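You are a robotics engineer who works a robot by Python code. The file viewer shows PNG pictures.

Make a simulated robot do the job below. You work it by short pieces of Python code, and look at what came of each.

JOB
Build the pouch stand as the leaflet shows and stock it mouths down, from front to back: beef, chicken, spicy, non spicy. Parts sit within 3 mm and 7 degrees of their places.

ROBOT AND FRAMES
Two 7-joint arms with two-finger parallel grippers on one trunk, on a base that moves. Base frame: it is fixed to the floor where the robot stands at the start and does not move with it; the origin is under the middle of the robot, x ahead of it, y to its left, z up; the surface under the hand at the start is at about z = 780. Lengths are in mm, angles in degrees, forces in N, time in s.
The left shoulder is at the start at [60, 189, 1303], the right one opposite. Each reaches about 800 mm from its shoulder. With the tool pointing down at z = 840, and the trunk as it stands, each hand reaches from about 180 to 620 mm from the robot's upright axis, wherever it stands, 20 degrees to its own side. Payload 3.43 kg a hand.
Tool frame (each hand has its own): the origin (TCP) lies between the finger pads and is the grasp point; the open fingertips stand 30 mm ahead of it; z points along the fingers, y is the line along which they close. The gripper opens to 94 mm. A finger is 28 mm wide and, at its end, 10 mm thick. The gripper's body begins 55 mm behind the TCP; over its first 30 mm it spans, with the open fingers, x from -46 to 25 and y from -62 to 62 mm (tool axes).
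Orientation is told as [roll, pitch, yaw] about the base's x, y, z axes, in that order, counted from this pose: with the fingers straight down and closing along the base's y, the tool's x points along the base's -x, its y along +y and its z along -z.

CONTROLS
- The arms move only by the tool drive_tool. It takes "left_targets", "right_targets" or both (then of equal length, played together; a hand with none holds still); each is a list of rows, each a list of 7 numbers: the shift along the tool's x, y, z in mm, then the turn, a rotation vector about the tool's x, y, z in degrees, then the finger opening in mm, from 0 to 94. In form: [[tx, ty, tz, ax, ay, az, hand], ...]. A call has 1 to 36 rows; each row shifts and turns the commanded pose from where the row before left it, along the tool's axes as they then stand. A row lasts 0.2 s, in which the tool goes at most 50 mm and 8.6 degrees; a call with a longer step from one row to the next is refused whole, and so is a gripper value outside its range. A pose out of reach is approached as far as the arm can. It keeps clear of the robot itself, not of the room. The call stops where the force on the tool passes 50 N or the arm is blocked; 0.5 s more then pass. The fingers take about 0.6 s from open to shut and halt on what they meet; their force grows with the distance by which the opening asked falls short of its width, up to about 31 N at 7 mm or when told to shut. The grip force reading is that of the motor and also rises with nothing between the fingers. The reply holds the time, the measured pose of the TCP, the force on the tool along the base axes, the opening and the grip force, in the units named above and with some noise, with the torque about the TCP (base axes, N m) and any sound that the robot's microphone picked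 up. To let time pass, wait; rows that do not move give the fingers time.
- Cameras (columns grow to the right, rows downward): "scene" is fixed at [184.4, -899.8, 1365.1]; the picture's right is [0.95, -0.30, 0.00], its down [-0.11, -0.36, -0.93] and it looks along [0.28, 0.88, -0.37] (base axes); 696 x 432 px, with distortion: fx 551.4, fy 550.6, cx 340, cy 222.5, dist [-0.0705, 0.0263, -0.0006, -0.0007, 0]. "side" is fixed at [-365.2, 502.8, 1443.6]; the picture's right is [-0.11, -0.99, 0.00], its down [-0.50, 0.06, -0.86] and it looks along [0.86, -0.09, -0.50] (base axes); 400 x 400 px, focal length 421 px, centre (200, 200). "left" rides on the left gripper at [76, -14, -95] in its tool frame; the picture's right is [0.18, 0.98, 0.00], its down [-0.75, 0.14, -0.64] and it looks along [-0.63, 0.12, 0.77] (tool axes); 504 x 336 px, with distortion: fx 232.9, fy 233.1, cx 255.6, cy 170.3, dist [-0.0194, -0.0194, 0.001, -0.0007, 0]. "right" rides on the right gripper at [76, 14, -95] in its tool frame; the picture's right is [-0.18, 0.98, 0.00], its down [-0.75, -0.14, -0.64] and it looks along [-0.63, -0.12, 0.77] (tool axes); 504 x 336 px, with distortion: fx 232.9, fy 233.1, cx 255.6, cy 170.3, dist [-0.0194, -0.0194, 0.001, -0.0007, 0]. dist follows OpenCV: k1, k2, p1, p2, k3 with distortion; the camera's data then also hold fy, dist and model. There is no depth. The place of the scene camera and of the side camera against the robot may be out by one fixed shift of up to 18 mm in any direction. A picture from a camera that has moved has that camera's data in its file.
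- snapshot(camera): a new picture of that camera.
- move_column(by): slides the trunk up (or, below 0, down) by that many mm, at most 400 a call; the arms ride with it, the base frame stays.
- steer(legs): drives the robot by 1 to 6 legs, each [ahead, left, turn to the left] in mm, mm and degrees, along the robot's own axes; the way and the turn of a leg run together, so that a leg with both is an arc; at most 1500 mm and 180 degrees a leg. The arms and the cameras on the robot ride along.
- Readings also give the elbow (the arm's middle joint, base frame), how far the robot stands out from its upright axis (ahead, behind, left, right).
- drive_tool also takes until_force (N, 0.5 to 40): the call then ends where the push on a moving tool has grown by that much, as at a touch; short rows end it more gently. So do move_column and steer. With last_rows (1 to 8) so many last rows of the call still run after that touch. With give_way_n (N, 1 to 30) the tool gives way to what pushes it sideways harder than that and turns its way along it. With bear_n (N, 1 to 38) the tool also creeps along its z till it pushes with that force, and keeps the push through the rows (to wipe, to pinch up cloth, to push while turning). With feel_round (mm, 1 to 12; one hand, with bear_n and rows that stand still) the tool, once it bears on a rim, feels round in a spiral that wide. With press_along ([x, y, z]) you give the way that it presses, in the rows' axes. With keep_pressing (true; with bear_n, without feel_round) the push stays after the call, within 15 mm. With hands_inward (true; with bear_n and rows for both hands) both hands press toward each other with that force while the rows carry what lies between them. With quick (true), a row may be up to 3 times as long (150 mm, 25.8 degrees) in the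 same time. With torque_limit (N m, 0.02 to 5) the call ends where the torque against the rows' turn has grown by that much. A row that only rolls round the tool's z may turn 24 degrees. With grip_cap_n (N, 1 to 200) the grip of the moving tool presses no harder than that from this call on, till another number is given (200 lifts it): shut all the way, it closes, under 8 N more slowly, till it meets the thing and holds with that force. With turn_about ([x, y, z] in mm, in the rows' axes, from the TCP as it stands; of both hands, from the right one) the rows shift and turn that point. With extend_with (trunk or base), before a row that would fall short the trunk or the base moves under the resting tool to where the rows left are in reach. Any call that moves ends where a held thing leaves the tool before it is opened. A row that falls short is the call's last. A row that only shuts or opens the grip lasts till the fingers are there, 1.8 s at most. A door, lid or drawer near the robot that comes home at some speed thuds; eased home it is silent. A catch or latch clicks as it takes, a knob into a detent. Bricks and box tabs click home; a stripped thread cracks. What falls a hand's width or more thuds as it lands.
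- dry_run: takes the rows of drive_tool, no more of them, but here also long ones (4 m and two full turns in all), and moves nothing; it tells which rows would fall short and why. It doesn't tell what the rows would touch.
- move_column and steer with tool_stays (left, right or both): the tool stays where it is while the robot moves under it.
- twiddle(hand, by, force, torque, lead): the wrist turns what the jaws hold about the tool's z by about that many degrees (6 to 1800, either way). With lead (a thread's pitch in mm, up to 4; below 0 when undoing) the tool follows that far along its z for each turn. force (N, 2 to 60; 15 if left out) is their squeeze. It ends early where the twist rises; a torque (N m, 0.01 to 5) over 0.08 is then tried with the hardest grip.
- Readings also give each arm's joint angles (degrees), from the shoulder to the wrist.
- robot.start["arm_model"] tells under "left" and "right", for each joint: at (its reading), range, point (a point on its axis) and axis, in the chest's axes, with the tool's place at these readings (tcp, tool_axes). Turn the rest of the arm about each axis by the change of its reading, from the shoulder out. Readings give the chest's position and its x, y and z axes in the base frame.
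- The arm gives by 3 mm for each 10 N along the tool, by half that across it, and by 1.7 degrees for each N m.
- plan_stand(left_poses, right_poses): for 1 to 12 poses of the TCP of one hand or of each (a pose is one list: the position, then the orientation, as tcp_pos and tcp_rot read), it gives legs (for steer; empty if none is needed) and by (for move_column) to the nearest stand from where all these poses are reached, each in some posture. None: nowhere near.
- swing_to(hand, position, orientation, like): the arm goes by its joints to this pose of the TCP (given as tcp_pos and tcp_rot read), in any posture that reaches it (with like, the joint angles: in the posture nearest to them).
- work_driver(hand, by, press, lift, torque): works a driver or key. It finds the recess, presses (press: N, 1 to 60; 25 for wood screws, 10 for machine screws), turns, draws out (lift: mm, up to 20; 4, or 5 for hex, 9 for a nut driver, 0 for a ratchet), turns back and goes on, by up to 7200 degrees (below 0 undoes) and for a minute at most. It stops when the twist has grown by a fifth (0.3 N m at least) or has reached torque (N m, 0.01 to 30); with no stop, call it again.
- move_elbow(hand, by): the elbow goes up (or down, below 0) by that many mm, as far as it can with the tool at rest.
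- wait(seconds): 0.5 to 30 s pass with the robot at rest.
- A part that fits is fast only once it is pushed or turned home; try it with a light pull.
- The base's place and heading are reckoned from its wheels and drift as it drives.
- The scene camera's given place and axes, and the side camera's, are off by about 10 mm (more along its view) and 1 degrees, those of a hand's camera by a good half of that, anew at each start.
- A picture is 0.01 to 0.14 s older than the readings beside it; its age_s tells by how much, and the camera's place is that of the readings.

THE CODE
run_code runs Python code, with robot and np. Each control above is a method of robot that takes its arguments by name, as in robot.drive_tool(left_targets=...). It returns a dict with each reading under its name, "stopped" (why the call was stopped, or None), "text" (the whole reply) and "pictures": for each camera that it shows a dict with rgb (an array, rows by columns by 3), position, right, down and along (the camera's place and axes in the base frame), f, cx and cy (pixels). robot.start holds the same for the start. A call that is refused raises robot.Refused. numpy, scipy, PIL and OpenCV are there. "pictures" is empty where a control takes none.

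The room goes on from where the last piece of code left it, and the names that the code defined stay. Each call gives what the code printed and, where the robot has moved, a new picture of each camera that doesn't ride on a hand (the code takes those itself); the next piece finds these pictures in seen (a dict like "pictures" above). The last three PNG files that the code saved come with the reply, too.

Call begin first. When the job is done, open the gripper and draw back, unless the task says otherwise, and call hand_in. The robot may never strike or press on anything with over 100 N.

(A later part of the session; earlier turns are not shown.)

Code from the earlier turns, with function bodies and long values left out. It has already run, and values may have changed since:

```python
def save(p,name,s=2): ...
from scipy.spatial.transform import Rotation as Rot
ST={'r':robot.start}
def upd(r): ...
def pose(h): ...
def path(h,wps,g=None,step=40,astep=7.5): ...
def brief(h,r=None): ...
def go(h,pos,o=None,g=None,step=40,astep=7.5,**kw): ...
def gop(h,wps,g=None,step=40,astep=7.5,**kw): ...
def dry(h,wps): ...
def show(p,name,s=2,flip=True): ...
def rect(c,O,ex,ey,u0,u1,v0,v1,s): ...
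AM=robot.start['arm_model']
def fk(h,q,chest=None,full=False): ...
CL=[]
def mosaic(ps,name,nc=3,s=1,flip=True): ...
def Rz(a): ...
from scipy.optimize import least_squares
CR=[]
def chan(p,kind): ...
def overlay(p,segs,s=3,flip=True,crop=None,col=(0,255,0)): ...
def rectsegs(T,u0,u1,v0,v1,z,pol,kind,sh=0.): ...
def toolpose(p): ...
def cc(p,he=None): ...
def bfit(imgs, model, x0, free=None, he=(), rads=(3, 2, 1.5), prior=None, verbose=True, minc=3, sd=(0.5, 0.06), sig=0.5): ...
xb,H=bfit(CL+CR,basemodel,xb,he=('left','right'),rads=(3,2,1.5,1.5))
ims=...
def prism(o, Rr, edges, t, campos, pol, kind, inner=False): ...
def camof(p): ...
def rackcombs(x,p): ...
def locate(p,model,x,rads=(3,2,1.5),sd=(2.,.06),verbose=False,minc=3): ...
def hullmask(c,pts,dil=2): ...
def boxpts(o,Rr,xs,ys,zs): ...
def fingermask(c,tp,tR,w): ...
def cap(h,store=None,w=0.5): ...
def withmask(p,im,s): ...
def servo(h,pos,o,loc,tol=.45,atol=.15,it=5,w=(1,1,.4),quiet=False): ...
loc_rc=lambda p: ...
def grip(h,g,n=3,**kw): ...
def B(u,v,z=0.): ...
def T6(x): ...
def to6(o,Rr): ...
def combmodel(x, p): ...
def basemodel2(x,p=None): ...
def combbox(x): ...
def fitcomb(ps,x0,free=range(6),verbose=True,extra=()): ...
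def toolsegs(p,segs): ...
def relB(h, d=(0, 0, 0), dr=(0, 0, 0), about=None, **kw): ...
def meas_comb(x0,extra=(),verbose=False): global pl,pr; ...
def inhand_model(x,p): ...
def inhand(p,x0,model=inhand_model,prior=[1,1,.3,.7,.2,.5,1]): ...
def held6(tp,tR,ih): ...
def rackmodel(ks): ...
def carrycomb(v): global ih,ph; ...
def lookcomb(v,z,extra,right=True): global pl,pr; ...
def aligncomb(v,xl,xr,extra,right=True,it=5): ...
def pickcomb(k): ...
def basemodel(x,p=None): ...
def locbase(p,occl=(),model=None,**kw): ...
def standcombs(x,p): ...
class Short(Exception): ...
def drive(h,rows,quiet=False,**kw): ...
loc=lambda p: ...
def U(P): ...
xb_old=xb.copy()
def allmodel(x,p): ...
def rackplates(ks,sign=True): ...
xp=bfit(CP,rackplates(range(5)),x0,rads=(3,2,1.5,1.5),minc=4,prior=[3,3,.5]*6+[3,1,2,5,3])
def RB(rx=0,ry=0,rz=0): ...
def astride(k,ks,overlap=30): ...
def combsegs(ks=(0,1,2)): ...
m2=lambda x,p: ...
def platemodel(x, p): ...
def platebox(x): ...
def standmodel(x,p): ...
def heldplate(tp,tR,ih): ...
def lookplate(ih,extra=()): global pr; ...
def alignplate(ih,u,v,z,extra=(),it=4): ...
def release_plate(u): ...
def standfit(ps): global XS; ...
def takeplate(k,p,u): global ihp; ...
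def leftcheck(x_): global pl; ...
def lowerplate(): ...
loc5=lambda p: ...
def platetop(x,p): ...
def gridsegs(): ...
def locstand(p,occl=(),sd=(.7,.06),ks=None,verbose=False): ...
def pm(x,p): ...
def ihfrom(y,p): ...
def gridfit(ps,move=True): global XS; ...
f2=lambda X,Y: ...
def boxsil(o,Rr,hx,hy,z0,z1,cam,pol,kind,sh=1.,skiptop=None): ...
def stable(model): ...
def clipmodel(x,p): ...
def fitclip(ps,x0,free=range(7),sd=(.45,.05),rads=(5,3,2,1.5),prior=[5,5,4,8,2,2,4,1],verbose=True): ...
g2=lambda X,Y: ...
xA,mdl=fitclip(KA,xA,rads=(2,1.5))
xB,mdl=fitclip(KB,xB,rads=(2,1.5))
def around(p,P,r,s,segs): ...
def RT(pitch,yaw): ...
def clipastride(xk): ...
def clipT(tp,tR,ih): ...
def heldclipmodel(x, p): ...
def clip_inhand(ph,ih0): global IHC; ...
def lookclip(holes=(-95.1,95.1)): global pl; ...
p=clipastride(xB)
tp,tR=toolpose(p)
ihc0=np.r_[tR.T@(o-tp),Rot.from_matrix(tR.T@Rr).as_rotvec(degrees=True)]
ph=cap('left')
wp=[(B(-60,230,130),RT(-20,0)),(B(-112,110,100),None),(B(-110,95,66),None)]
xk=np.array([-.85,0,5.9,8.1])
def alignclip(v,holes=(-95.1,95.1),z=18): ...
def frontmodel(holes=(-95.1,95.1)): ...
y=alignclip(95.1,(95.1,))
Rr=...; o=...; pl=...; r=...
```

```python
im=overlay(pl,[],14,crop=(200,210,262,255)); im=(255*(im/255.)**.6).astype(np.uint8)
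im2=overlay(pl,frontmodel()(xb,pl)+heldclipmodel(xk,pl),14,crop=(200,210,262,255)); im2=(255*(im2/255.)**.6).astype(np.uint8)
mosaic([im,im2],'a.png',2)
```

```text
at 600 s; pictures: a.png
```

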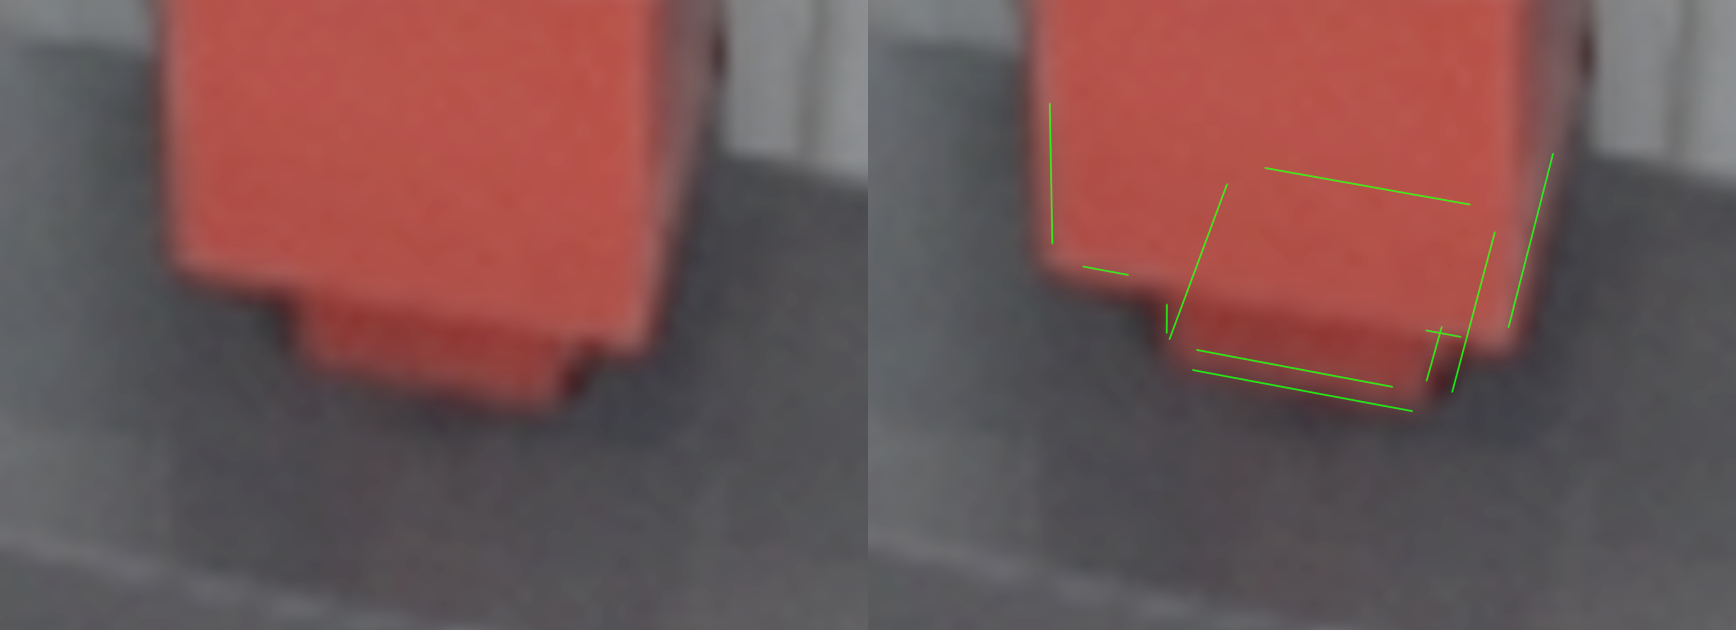

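```python
relB('left',(1.1,-.4,2),quiet=True)
r=relB('left',(0,0,-14),step=1.5,until_force=5)
pl=cap('left'); o,Rr=clipT(*toolpose(pl),IHC); print(to6(o+Rr@np.array([xk[1],xk[0],-44.9-xk[3]]),Rr)); show(pl,'a.png',2)
```

```text
left t 602.6 pos [329.1  97.1 838.9] rot [  0.1 -20.2   5.9] F [0.4 2.4 0.4] T [ 0.11 -0.06 -0.02] w 23.9 gf 31.4 stop stopped in row 10 (left hand): the force on the tool changed by as much as was asked; the commanded pose now lies on the row's line, as far along as the tool got
[-108.91   94.51   -8.32    0.13    0.04   -0.  ]
at 603 s; pictures: scene, side, a.png
```

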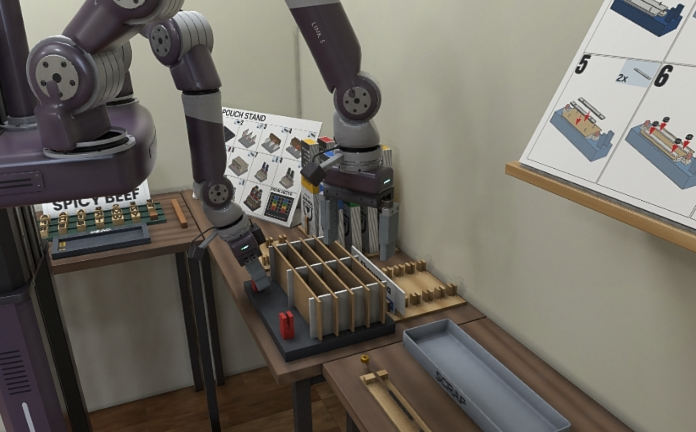

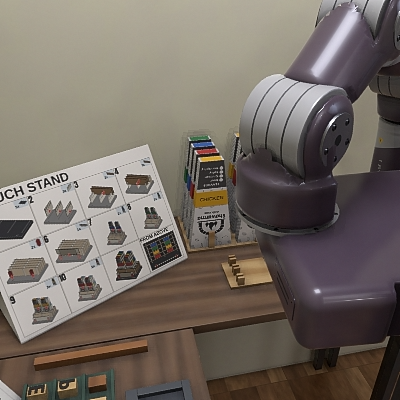

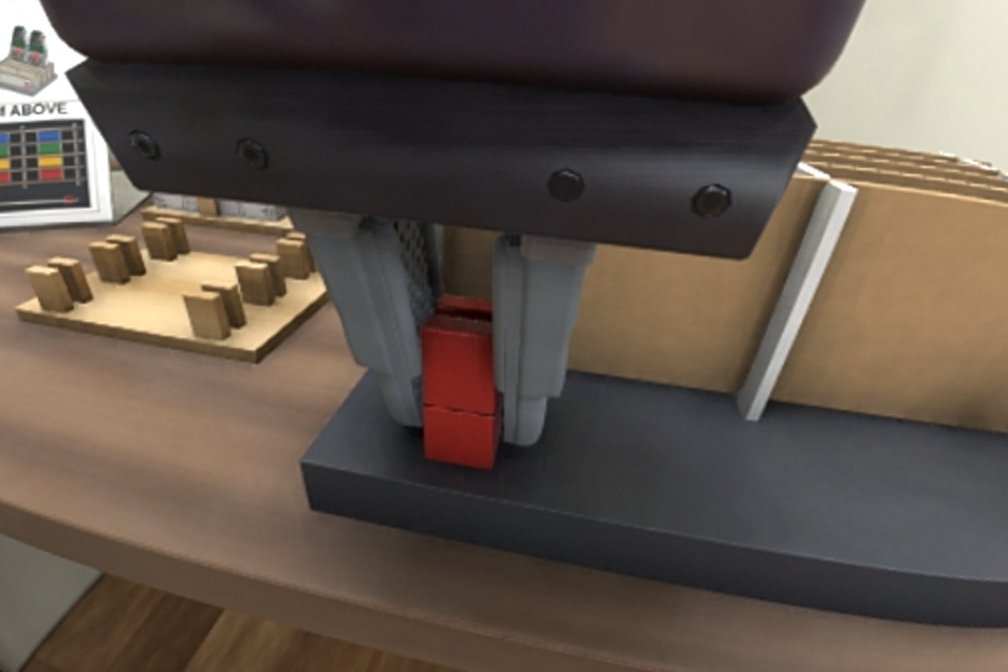

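```python
drive('left',[[0,0,0,0,0,0,g] for g in (24,28,34,40,40)],quiet=True)
relB('left',(0,0,45),step=10,quiet=True)
gop('left',[(B(-100,100,150),RT(0,0))],g=94); KC=[]; cap('left',KC)
go('left',B(-100,170,150),RT(0,-70),quiet=True); cap('left',KC); print(ST['r']['left_joint angles'])
def oldB(u,v,z): return xb_old[:3]+Rz(xb_old[3])@np.array([u,v,z])
ims=[rect(cc(p),oldB(107,-14.2,0),-Rz(xb_old[3])[:,1],np.array([0,0,1.]),-130,130,-25,65,5) for p in (CL[6],CL[0],CR[6])]
mosaic(ims,'a.png',1)
go('right',B(-100,-90,150),RB(0,0,0),quiet=True); cap('right',KC)
go('right',B(-100,-150,150),RB(0,0,80),quiet=True); cap('right',KC)
xL,mdl=fitclip(KC[:2],[-110,95.1,45,0,*xA[4:]],free=range(4),rads=(3,2,1.5))
xR,mdl=fitclip(KC[2:],[-110,-95.1,45,0,*xA[4:]],free=range(4),rads=(3,2,1.5))
mosaic([around(p,B(x[0],x[1],25),36,6,mdl(x,p)) for ps,x in((KC[:2],xL),(KC[2:],xR)) for p in ps],'m.png',4)
```

```text
left t 607.2 pos [336.9 100.1 933. ] rot [ 0.  -5.4  5.8] F [-0.3 -0.3  0.1] T [ 0.04 -0.04 -0.04] w 93.8 gf 0.1 stop None
   !! left hand out of reach, approached as far as the arm can: row 3 (row 3: the arm can't take that pose from this posture; short by 16.0 mm and 5.0 degrees)
Traceback (most recent call last):
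  File "code101", line 4, in <module>
    gop('left',[(B(-100,100,150),RT(0,0))],g=94); KC=[]; cap('left',KC)
    ~~~^^^^^^^^^^^^^^^^^^^^^^^^^^^^^^^^^^^^^^^^^
  File "code3", line 40, in gop
    return drive(h,path(h,wps,g,step,astep),**kw)
  File "code48", line 6, in drive
    if 'out of reach' in r['text']: raise Short()
                                    ^^^^^^^^^^^^^
Short
at 607 s; pictures: scene, side
```

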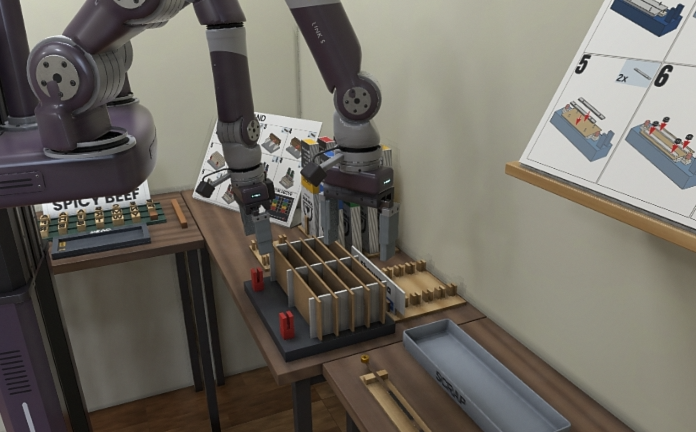

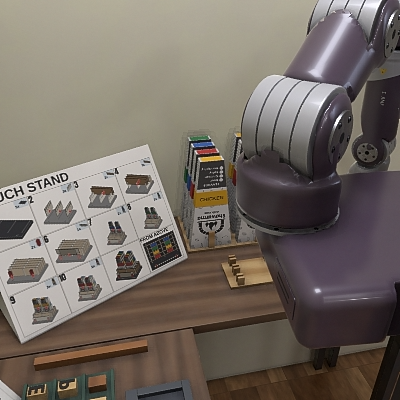

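```python
print(ST['r']['left_joint angles']); KC=[]; cap('left',KC)
dry('left',[(B(-100,150,240),RT(-10,0))]); dry('left',[(B(-100,150,240),None)])
def ik(h,pos,Rr,q0,w=None):
    rng=np.array(AM[h]['range']); q0=np.clip(np.array(q0,float),rng[:,0]+.1,rng[:,1]-.1)
    def f(q):
        P,Rt=fk(h,q); return np.r_[P-pos,Rot.from_matrix(Rt@Rr.T).as_rotvec(degrees=True)*5,(q-q0)*.02]
    s=least_squares(f,q0,bounds=(rng[:,0],rng[:,1])); return s.x.round(1),np.abs(s.fun[:6]).max().round(2)
print(ik('left',B(-100,150,240),RT(0,0),[-35,20,30,115,0,10,40]))
```

```text
[-45.0, 55.5, 6.5, 114.4, 90.4, -4.3, -39.4]
every row is in reach
every row is in reach
(array([-35.3,  22.1,  28.3, 112.7,   0.3,  16.8,  41.3]), np.float64(0.0))
at 608 s; pictures: scene, side
```

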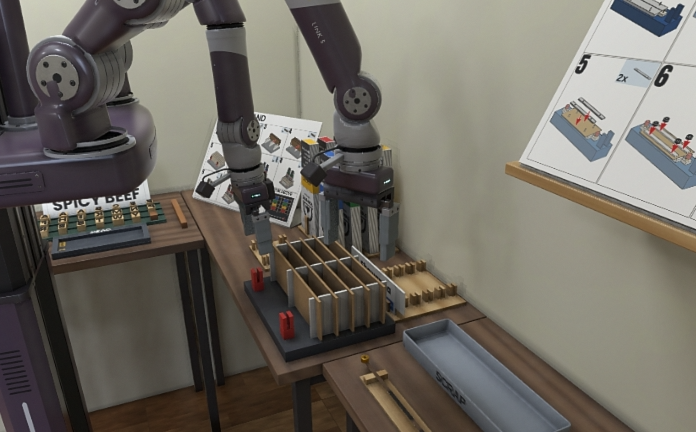

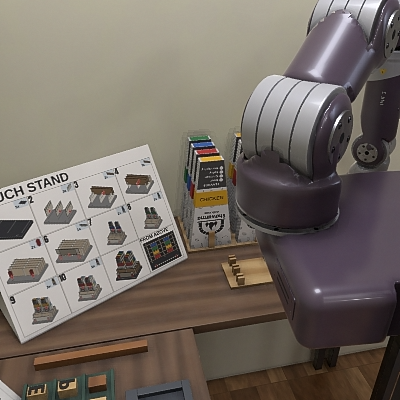

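```python
go('left',B(-100,150,240),None); print(ST['r']['left_joint angles'])
r=upd(robot.swing_to(hand='left',position=list(map(float,B(-100,150,240))),orientation=[0,0,6],like=[-35.3,22.1,28.3,112.7,0.3,16.8,41.3])); brief('left'); print(r['left_joint angles'])
go('left',B(-100,170,170),RT(0,-70),quiet=True); cap('left',KC); print(ST['r']['left_joint angles'])
go('left',B(-60,300,230),RT(0,-40),quiet=True)
def oldB(u,v,z): return xb_old[:3]+Rz(xb_old[3])@np.array([u,v,z])
ims=[rect(cc(p),oldB(107,-14.2,0),-Rz(xb_old[3])[:,1],np.array([0,0,1.]),-130,130,-25,65,5) for p in (CL[6],CL[0],CR[6])]
mosaic(ims,'a.png',1)
go('right',B(-100,-90,170),RB(0,0,0),quiet=True); cap('right',KC)
go('right',B(-100,-150,170),RB(0,0,80),quiet=True); cap('right',KC); print(ST['r']['right_joint angles'])
xL,mdl=fitclip(KC[:2],[-110,95.1,45,0,*xA[4:]],free=range(4),rads=(3,2,1.5))
xR,mdl=fitclip(KC[2:],[-110,-95.1,45,0,*xA[4:]],free=range(4),rads=(3,2,1.5))
mosaic([around(p,B(x[0],x[1],25),36,6,mdl(x,p)) for ps,x in((KC[:2],xL),(KC[2:],xR)) for p in ps],'m.png',4)
```

```text
left t 608.8 pos [ 333.8  152.  1044.1] rot [ 0.1 -5.1  5.8] F [ 0.5 -0.8  0.1] T [-0.04 -0.03  0.  ] w 93.8 gf 0.1 stop None
[-38.1, 43.2, -12.7, 139.0, 151.9, -7.6, -108.0]
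left t 612.1 pos [ 334.6  150.9 1040.4] rot [0. 0. 6.] F [-0.2  0.3  0. ] T [ 0.03 -0.03 -0.01] w 93.8 gf 0.0 stop None
[-35.9, 49.5, -27.5, 142.9, 0.0, 15.1, 42.2]
[-33.2, 59.3, -17.8, 138.5, -7.5, 0.2, -23.2]
[20.4, 55.9, -10.2, 133.8, -31.0, 0.3, -75.9]
 n [27, 20] mad [0.16 0.19]
 x [-109.49   95.02   44.36   -0.24    9.91    9.8    44.78    2.4 ]
 sd [0.41 0.39 0.8  0.81]
 n [23, 21] mad [0.21 0.14]
 x [-109.27  -94.23   44.73    0.36    9.91    9.8    44.78    2.4 ]
 sd [0.38 0.41 0.92 0.83]
at 622 s; pictures: scene, side, a.png, m.png
```

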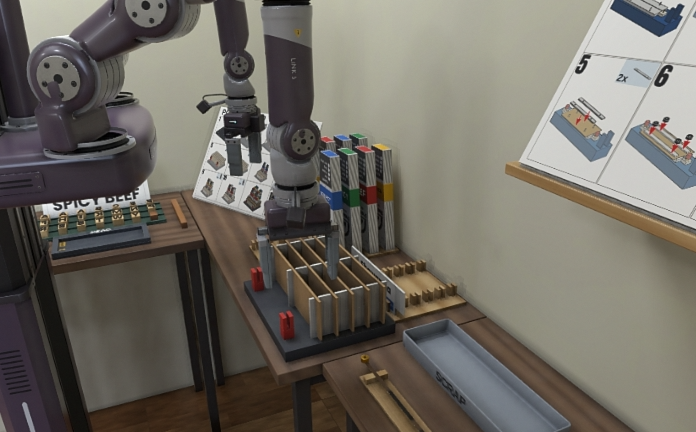

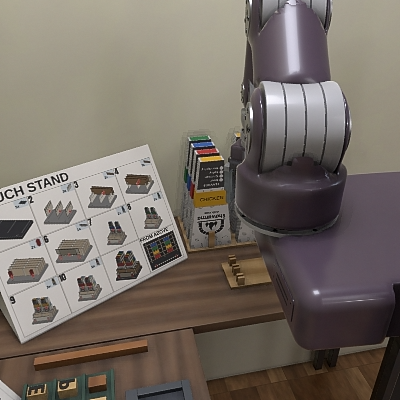

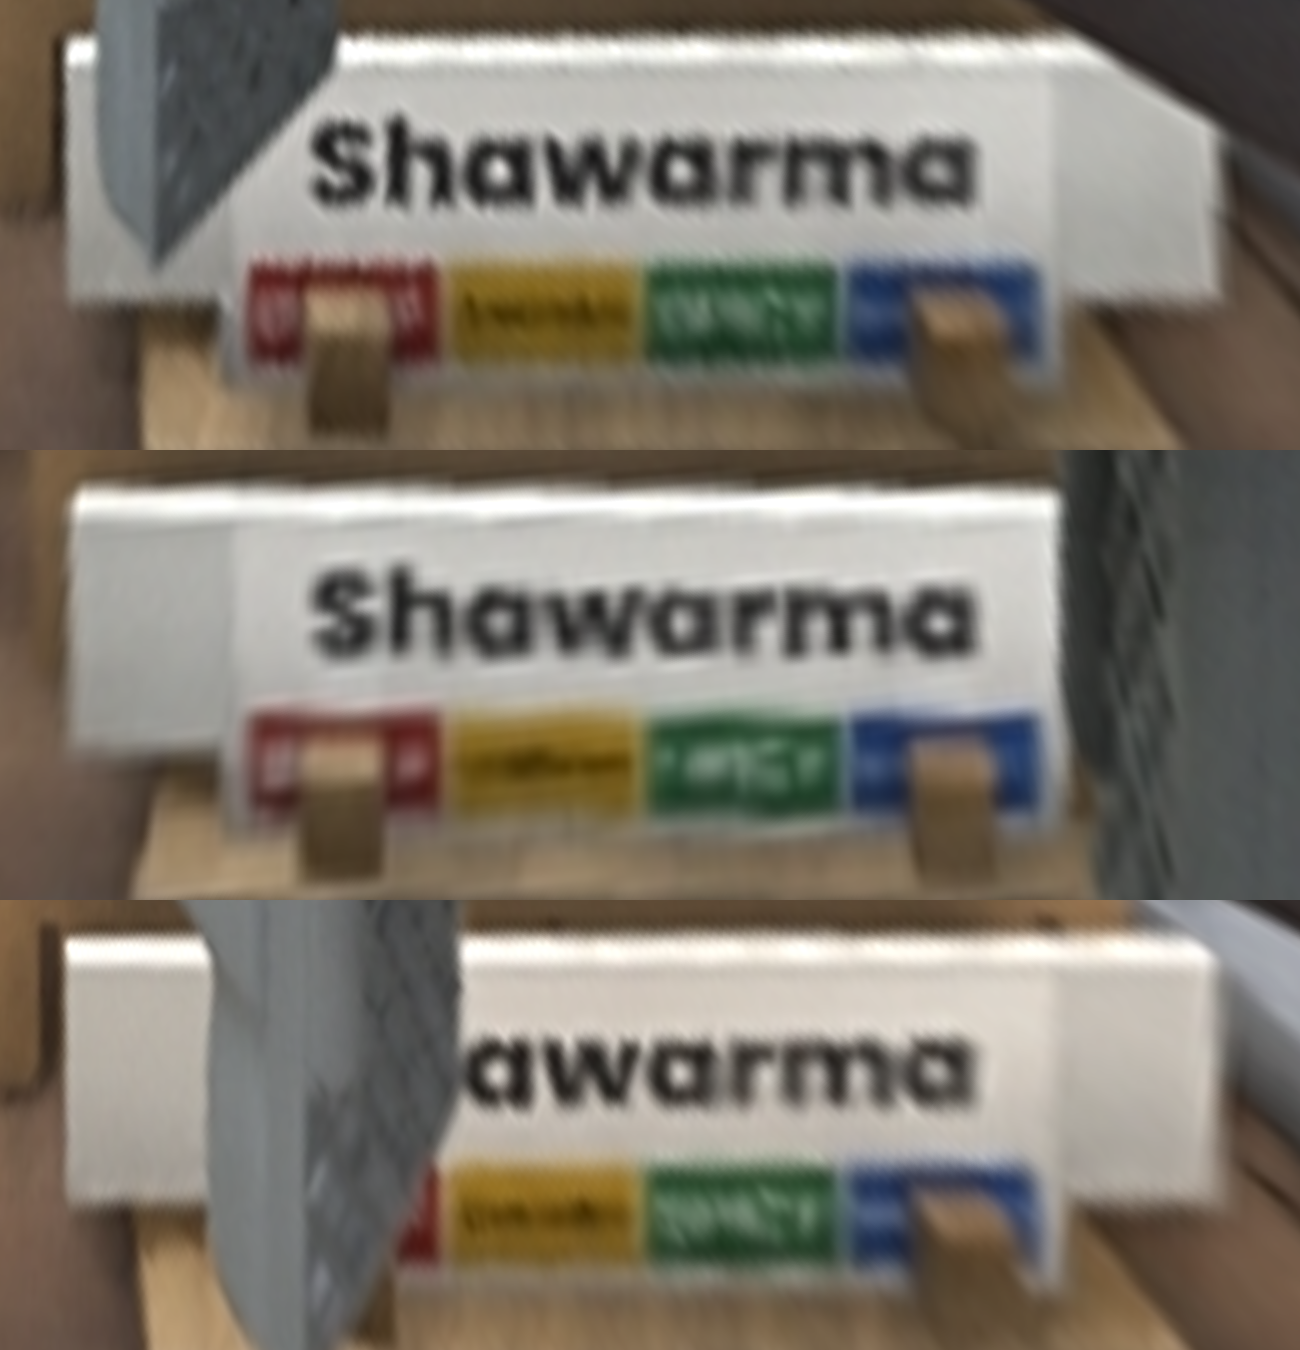

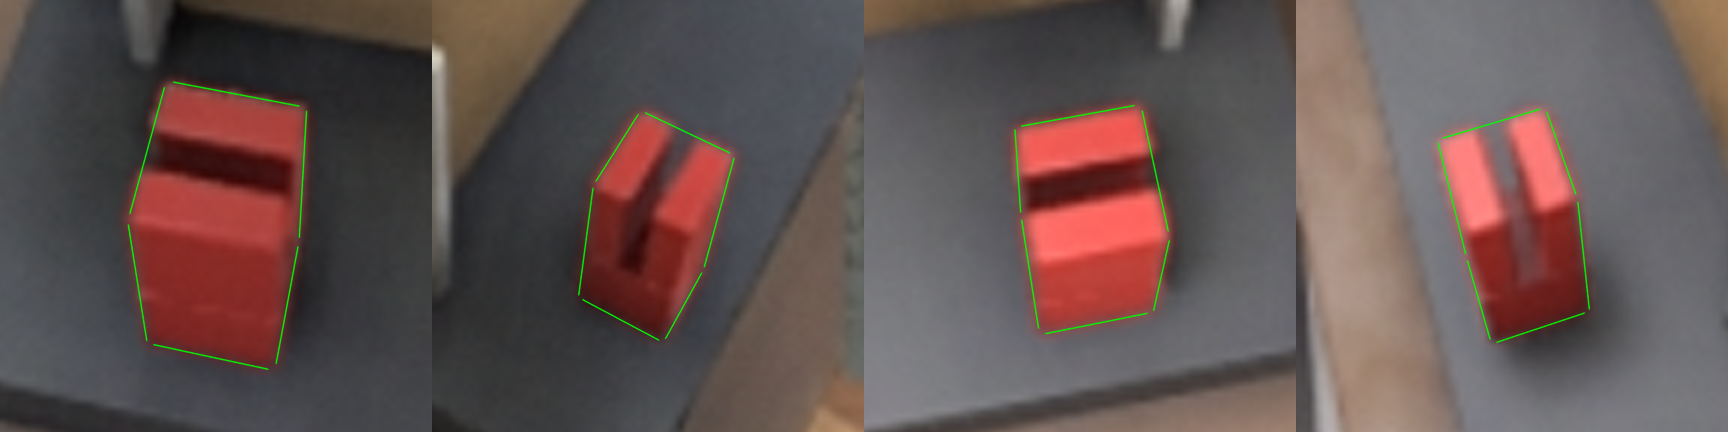

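```python
msign=lambda x,p:rackplates([])(x,p)+gridsegs()
locs=lambda p:locate(p,msign,xp,sd=(.6,.06),minc=5,rads=(2.5,2,1.5))
Rg=RB(0,0,90-.13)
gop('right',[(B(0,-100,190),RB(0,0,90)),(B(109,-59,160),Rg),(B(109,-59,105),None)],g=15); print(ST['r']['right_joint angles'])
p,e,er=servo('right',B(109,-59,105),Rg,locs,tol=.8,atol=.35,it=3)
r=relB('right',(0,0,-52),step=12,until_force=5); assert not r['stopped']
p,e,er=servo('right',B(109,-59,53),Rg,locs,tol=.6,atol=.3,it=3)
save(overlay(p,msign(xp,p),2),'a.png',1)
```

```text
right t 624.2 pos [562.3 -33.3 906.9] rot [-0.1  0.2 95.7] F [-0.2 -0.1  0.3] T [0.   0.01 0.  ] w 14.8 gf 0.1 stop None
[-0.9, 82.0, -16.4, 83.5, -0.4, 30.7, -94.6]
  err [ 1.47 -0.6  -1.29] [0.22 0.15 0.24]
  err [-0.46  0.13  0.62] [-0.41 -0.24  0.25]
  err [-0.06 -0.19  0.91] [ 0.32  0.01 -0.31]
right t 629.2 pos [562.7 -34.  853. ] rot [ 0.1  0.2 96. ] F [-0.1 -0.4  0.2] T [-0.01  0.01  0.  ] w 14.8 gf 0.0 stop None
  err [ 0.03 -0.98  0.66] [ 0.26 -0.07 -0.26]
  err [-0.44 -0.   -0.21] [-0.25  0.05  0.21]
at 631 s; pictures: scene, side, a.png
```

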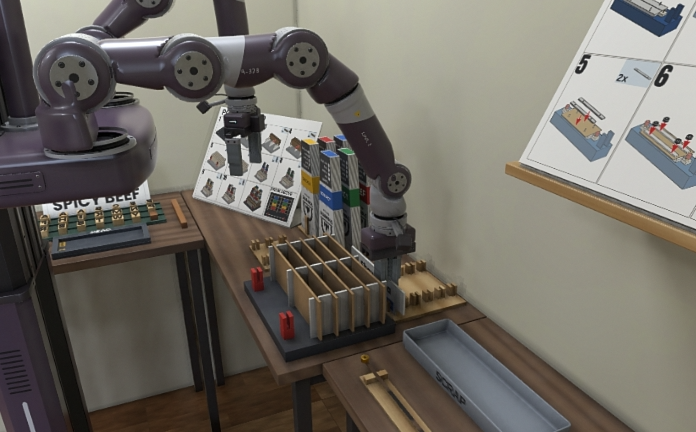

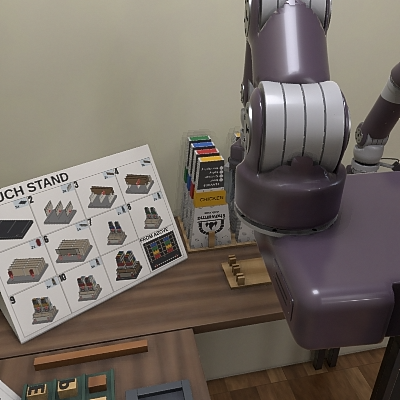

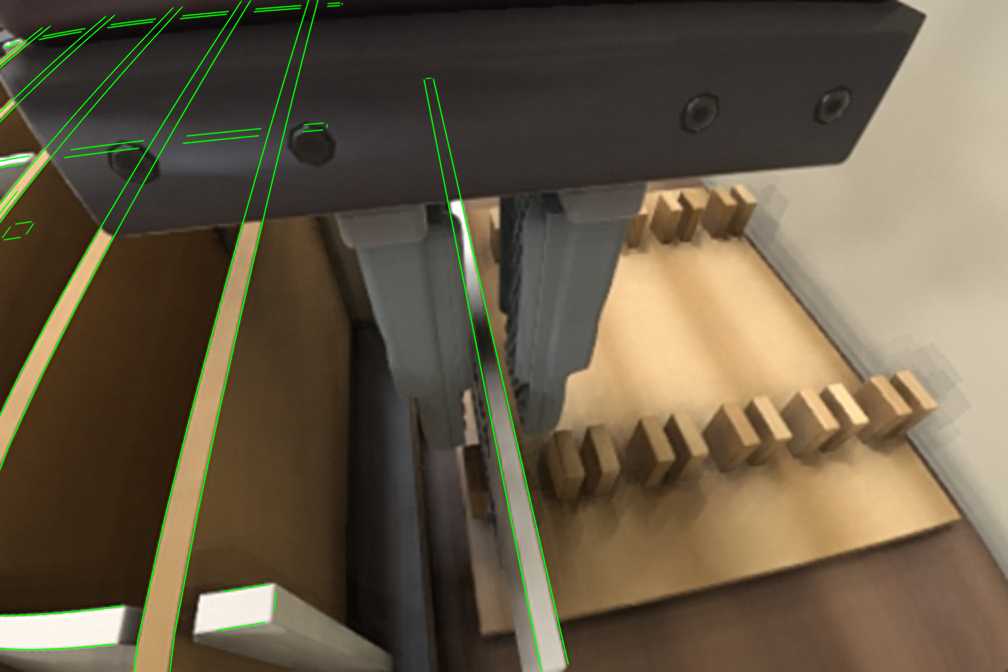

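```python
tp,tR=toolpose(p); ihs=np.r_[tR.T@(B(109,-13.6,52.5-66)-tp),0,0,0]; ihs[1]=0; print(ihs)
grip('right',0,4)
relB('right',(0,0,24),step=5,hold=2)
gop('right',[(B(109,-59,175),None),(B(-110,-45,175),RB(0,0,90)),(B(-110,-45,132),None)],step=22); print(ST['r']['right_joint angles'])
go('left',B(-135,150,165),RT(0,-50),step=25); print(ST['r']['left_joint angles'])
def signmodel(x,p):
    o,Rr=T6(x); Rr=Rr@Rz(90); hw,ht,H,he=x[6:10]
    e=[(-hw,he+2,-hw,H-2,(-1,0)),(hw,he+2,hw,H-2,(1,0)),(-hw+2,H,-65,H,(0,1)),(-25,H,hw-2,H,(0,1)),(-ht+3,0,ht-3,0,(0,-1)),(-ht,3,-ht,he-2,(-1,0)),(ht,3,ht,he-2,(1,0)),(-hw+2,he,-ht-2,he,(0,-1)),(ht+2,he,hw-2,he,(0,-1))]
    return prism(o,Rr,e,4.,camof(p),1,'b')
def signbox(x):
    o,Rr=T6(x); return boxpts(o,Rr,(-2,2),np.linspace(-115,115,11),(0,66))
SD_=[115,84.5,66,18]
pr=cap('right'); pl=cap('left',w=0); y=np.r_[heldplate(*toolpose(pr),ihs),SD_]; print(y)
save(overlay(pl,signmodel(y,pl),3),'a.png',1); save(overlay(pr,[],3),'b.png',1)
```

```text
[-45.16   0.    66.9    0.     0.     0.  ]
right t 632.0 pos [564.5 -34.8 854.5] rot [ 0.  -0.3 95.6] F [ 1.1 -1.5 -0.6] T [0.01 0.01 0.01] w 7.5 gf 31.6 stop None
right t 633.5 pos [564.5 -35.5 877.7] rot [ 0.  -0.3 95.6] F [-0.2  0.  -0.2] T [-0.02  0.01  0.01] w 7.5 gf 30.7 stop None
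right t 637.4 pos [341.  -42.4 931.3] rot [ 0.  0. 96.] F [-0.6  0.2  0.1] T [ 0.01 -0.03  0.02] w 7.5 gf 30.9 stop None
[0.8, 54.6, 6.8, 130.1, 0.1, -11.7, -97.3]
left t 639.5 pos [296.9 147.4 966. ] rot [  0.1  -0.4 -44.1] F [-1.4  0.6  0. ] T [ 0.01  0.02 -0.01] w 93.8 gf 0.0 stop None
[-41.0, 58.5, -21.7, 144.1, 6.6, -1.3, -9.5]
[-112.16    0.78   63.94   -0.03   -0.      0.08  115.     84.5    66.     18.  ]
at 640 s; pictures: scene, side, a.png, b.png
```

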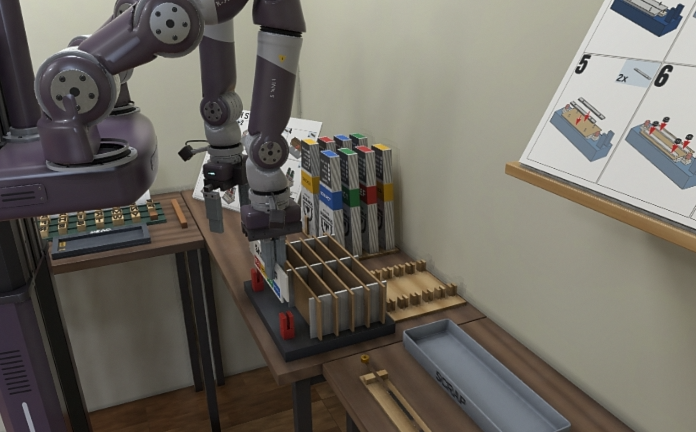

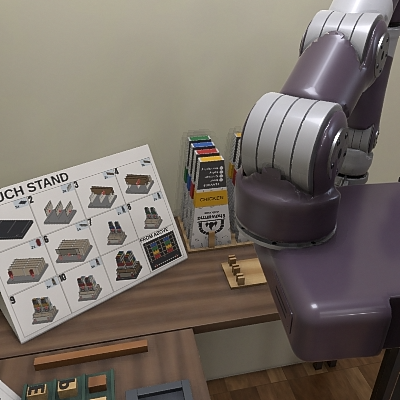

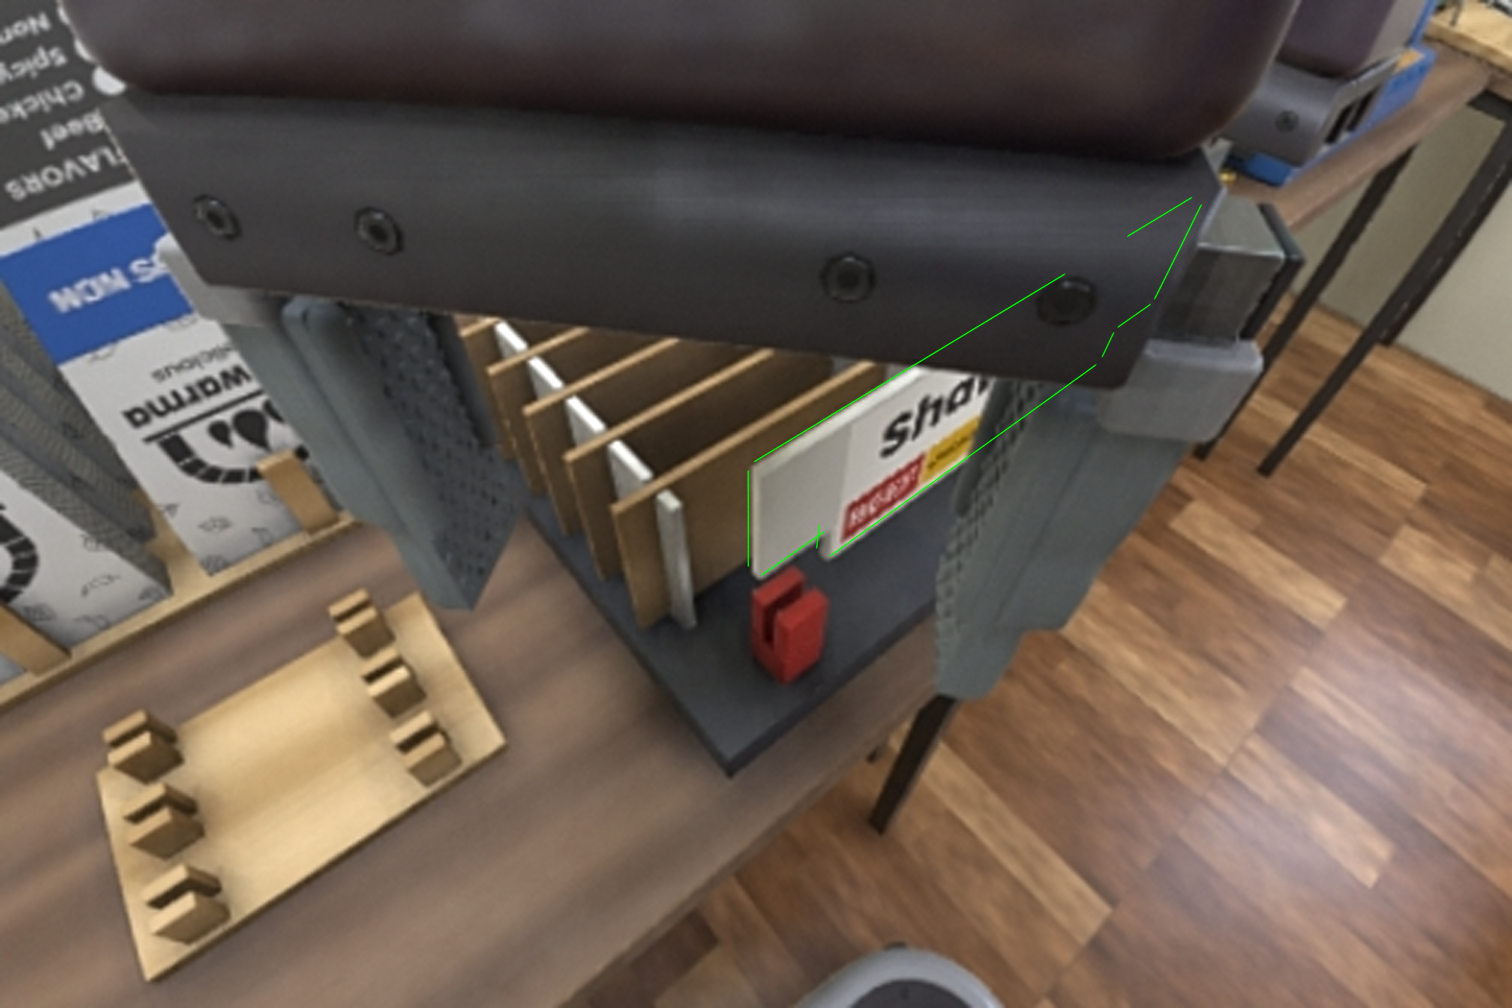

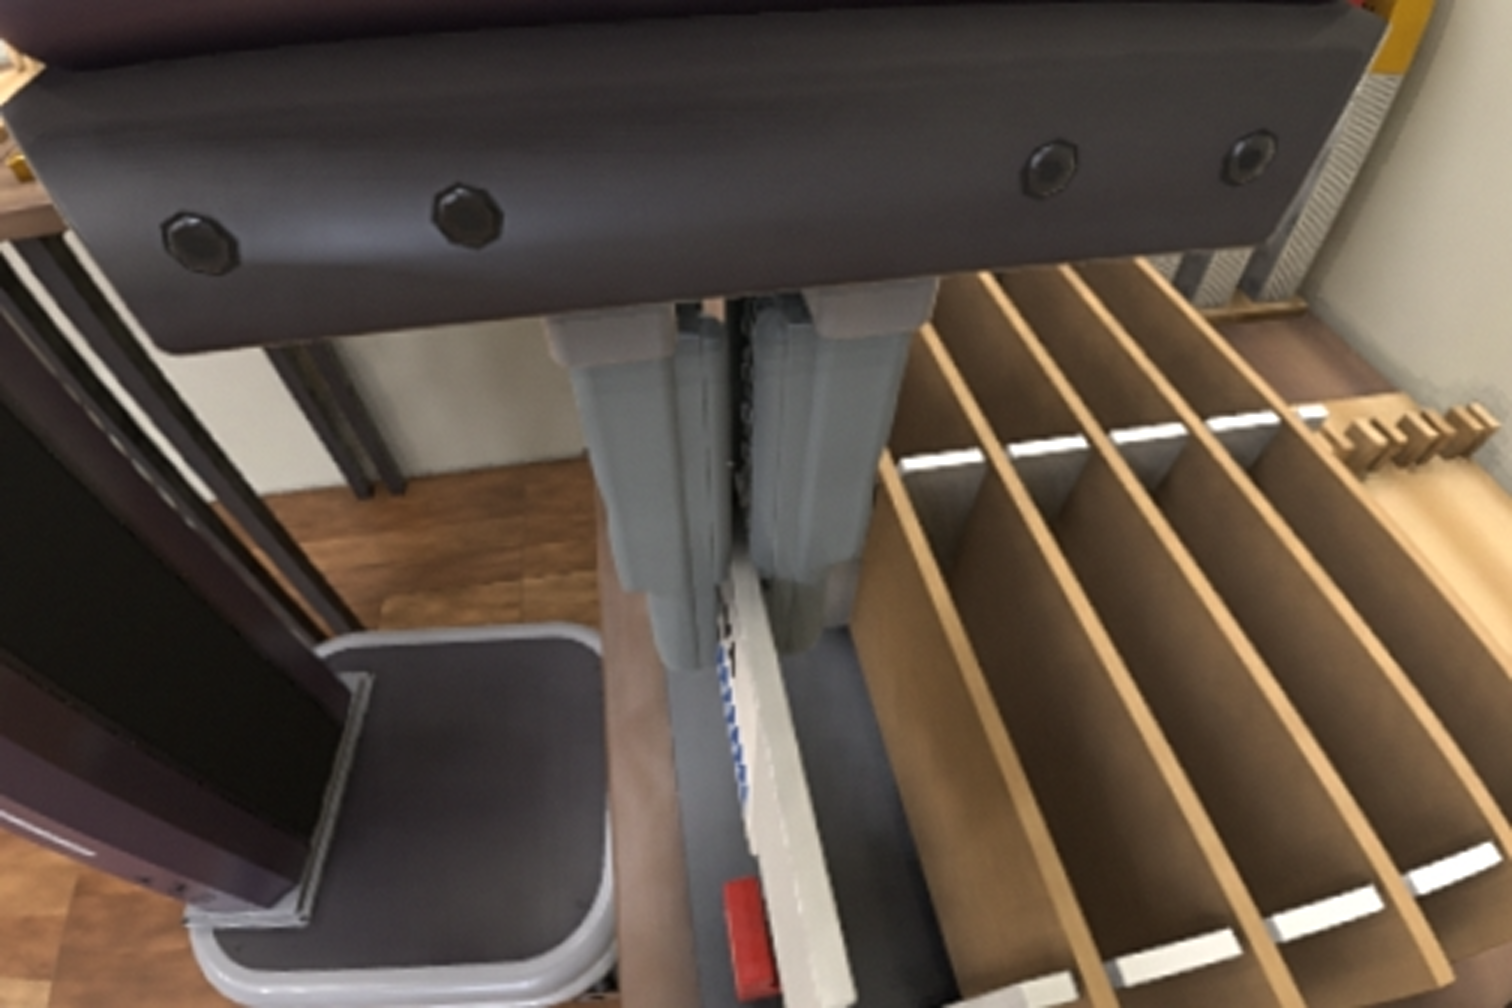

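```python
CLP=np.array([-109.6,95.0,-109.4,-94.5])
def clipsegs(c,p):
    sg=[]
    for k in range(2):
        o0=B(CLP[2*k],CLP[2*k+1],44.8); d=Rz(xb[3])@np.array([c[2*k]-CLP[2*k],c[2*k+1]-CLP[2*k+1],0])
        sg+=[(s_[0]+d,s_[1]+d,*s_[2:]) for s_ in boxsil(o0,Rz(xb[3]),9.9,9.85,-44.8,0,camof(p),1,'rg') if s_ is not None]
    return sg
def signR(x,p):
    o,Rr=T6(x); return rectsegs((o+Rr[:,2]*x[8],Rr),-2.05,2.05,-x[6],x[6],0,1,'b',1.)[1:3]+prism(o,Rr@Rz(90),[(-113,x[9],-87,x[9],(0,-1)),(-82,0,-50,0,(0,-1))],4.,camof(p),1,'b')
def looksign(verbose=False):
    global pr,pl
    pr=cap('right'); pl=cap('left',w=0); y=np.r_[heldplate(*toolpose(pr),ihs),SD_]
    for p in (pr,pl):
        m0=p['mask']; p['mask']=m0|hullmask(cc(p),signbox(y),1)
        locate(p,lambda x,p:gridsegs()[:-9]+clipsegs(CLP,p)*3,xb,sd=(.6,.06),minc=5,rads=(2.5,2,1.5)); p['mask']=m0
    yr=np.r_[heldplate(*toolpose(pr),ihs),SD_]
    mm=lambda x,p:signR(x,p) if p['hand']=='right' else signmodel(x,p)
    y=bfit([pr,pl],mm,yr,free=range(6),sd=(.01,.001),prior=[1,1.5,1,.3,.3,.3]+[1]*4,rads=(3,2,1.5),minc=6,verbose=verbose)
    print('  hand',yr[:6],'fit',y[:6],pr['d'][:3],pl['d'][:3]); return y
y=looksign(True)
save(overlay(pl,signmodel(y,pl)+clipsegs(CLP,pl),8,crop=(220,120,340,240)),'a.png',1); save(overlay(pr,signR(y,pr)+clipsegs(CLP,pr),8,crop=(220,216,340,336)),'b.png',1)
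```

```text
n [36, 36] mad [0.22 0.07]
 x [-113.15   -0.48   63.86   -0.1     0.4     0.22  115.     84.5    66.     18.  ]
 sd [0.2  0.47 0.65 0.22 0.11 0.11]
  hand [-112.61   -0.29   62.99   -0.04   -0.02    0.13] fit [-113.15   -0.48   63.86   -0.1     0.4     0.22] [-0.33 -1.1  -0.94] [ 0.06 -0.57 -0.12]
at 641 s; pictures: scene, side, a.png, b.png
```

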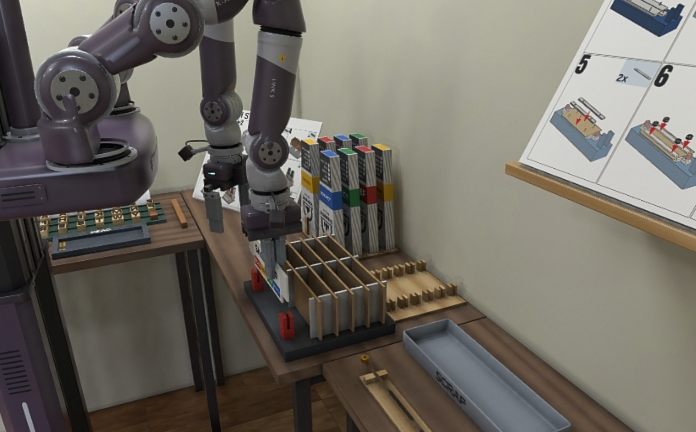

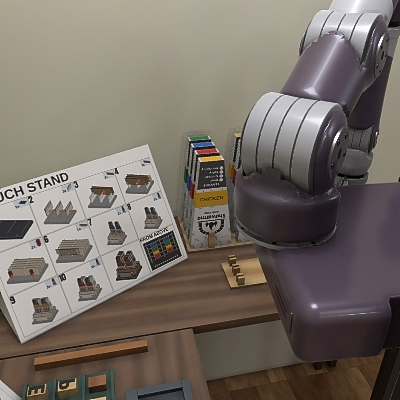

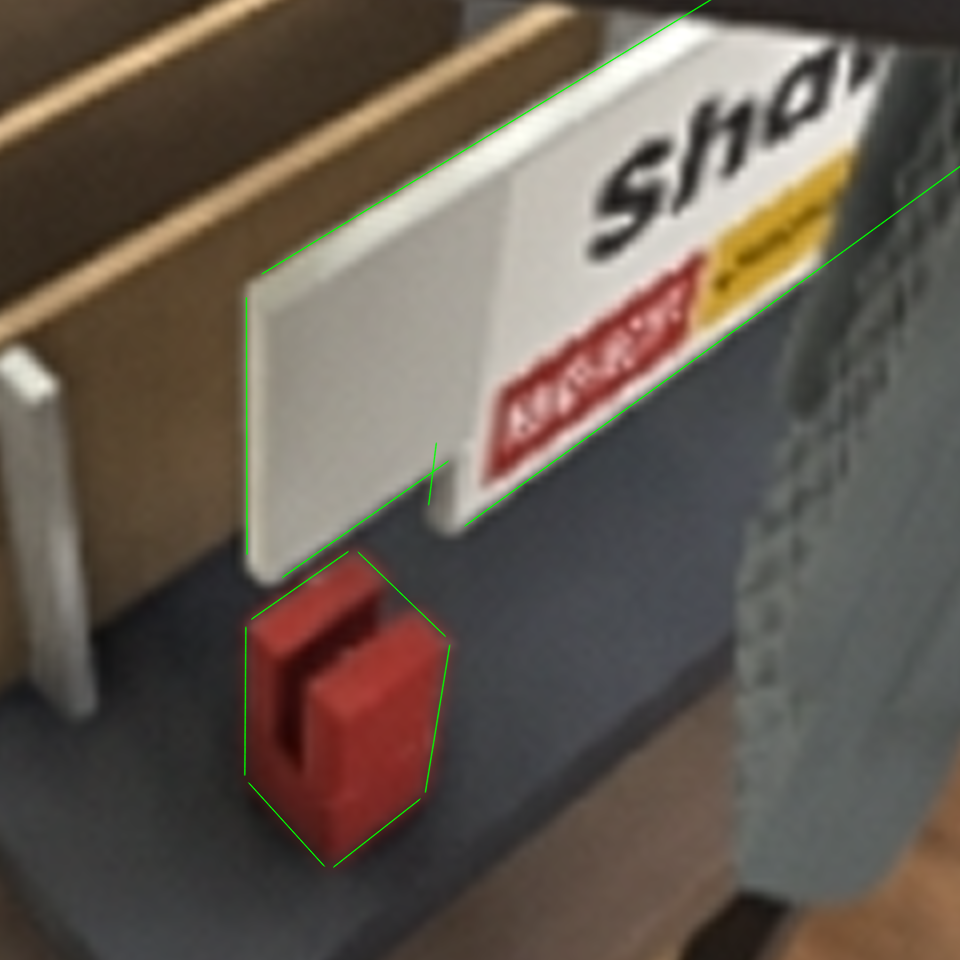

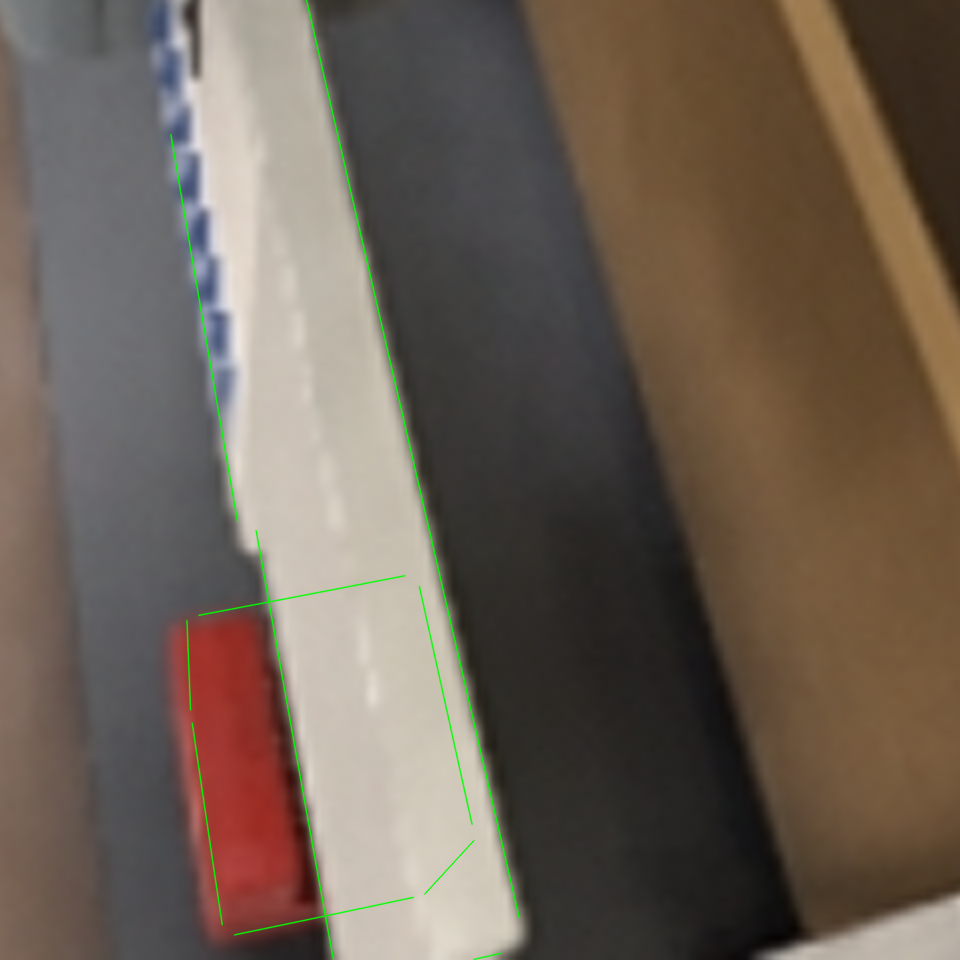

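```python
import inspect
print(ihs, SD_, CLP)
print(pose('right'), pose('left'))
```

```text
[-45.16   0.    66.9    0.     0.     0.  ] [115, 84.5, 66, 18] [-109.6   95.  -109.4  -94.5]
(array([341. , -42.9, 931.5]), array([[ 0.1 , -0.99,  0.  ],
       [-0.99, -0.1 ,  0.  ],
       [ 0.  ,  0.  , -1.  ]])) (array([296.9, 146.9, 966.2]), array([[-0.72,  0.7 ,  0.  ],
       [ 0.7 ,  0.72, -0.  ],
       [-0.01,  0.  , -1.  ]]))
at 641 s; pictures: none, as the robot has not moved
```

```python
y=looksign()
print(U(y[:3]), y[3:6], xb[3])
save(overlay(pr,signR(y,pr)+clipsegs(CLP,pr),3),'a.png')
save(overlay(pl,signmodel(y,pl)+clipsegs(CLP,pl),3),'b.png')
```

```text
hand [-112.62   -0.3    63.     -0.05   -0.02    0.13] fit [-113.15   -0.49   63.9    -0.1     0.39    0.22] [-0.34 -1.09 -0.92] [ 0.06 -0.62 -0.08]
[-559.95   44.78 -736.97] [-0.1   0.39  0.22] 5.957191678237946
at 641 s; pictures: scene, side
```

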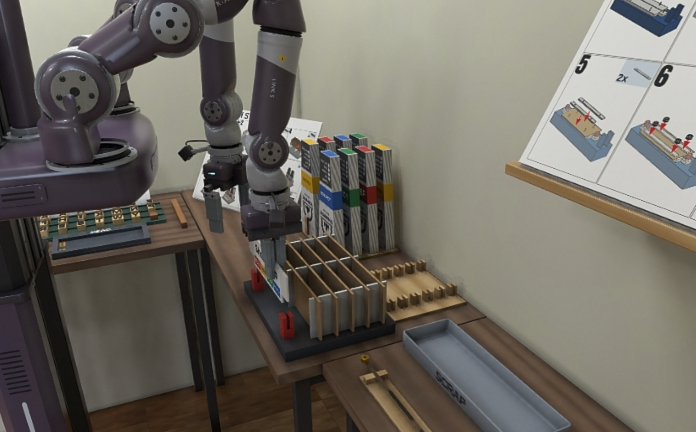

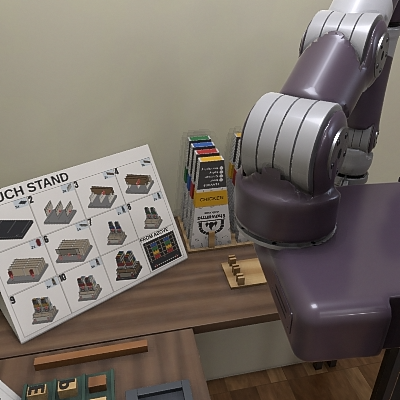

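```python
save(overlay(pr,signR(y,pr)+clipsegs(CLP,pr),3),'a.png',1)
save(overlay(pl,signmodel(y,pl)+clipsegs(CLP,pl),3),'b.png',1)
```

```text
at 641 s; pictures: a.png, b.png
```

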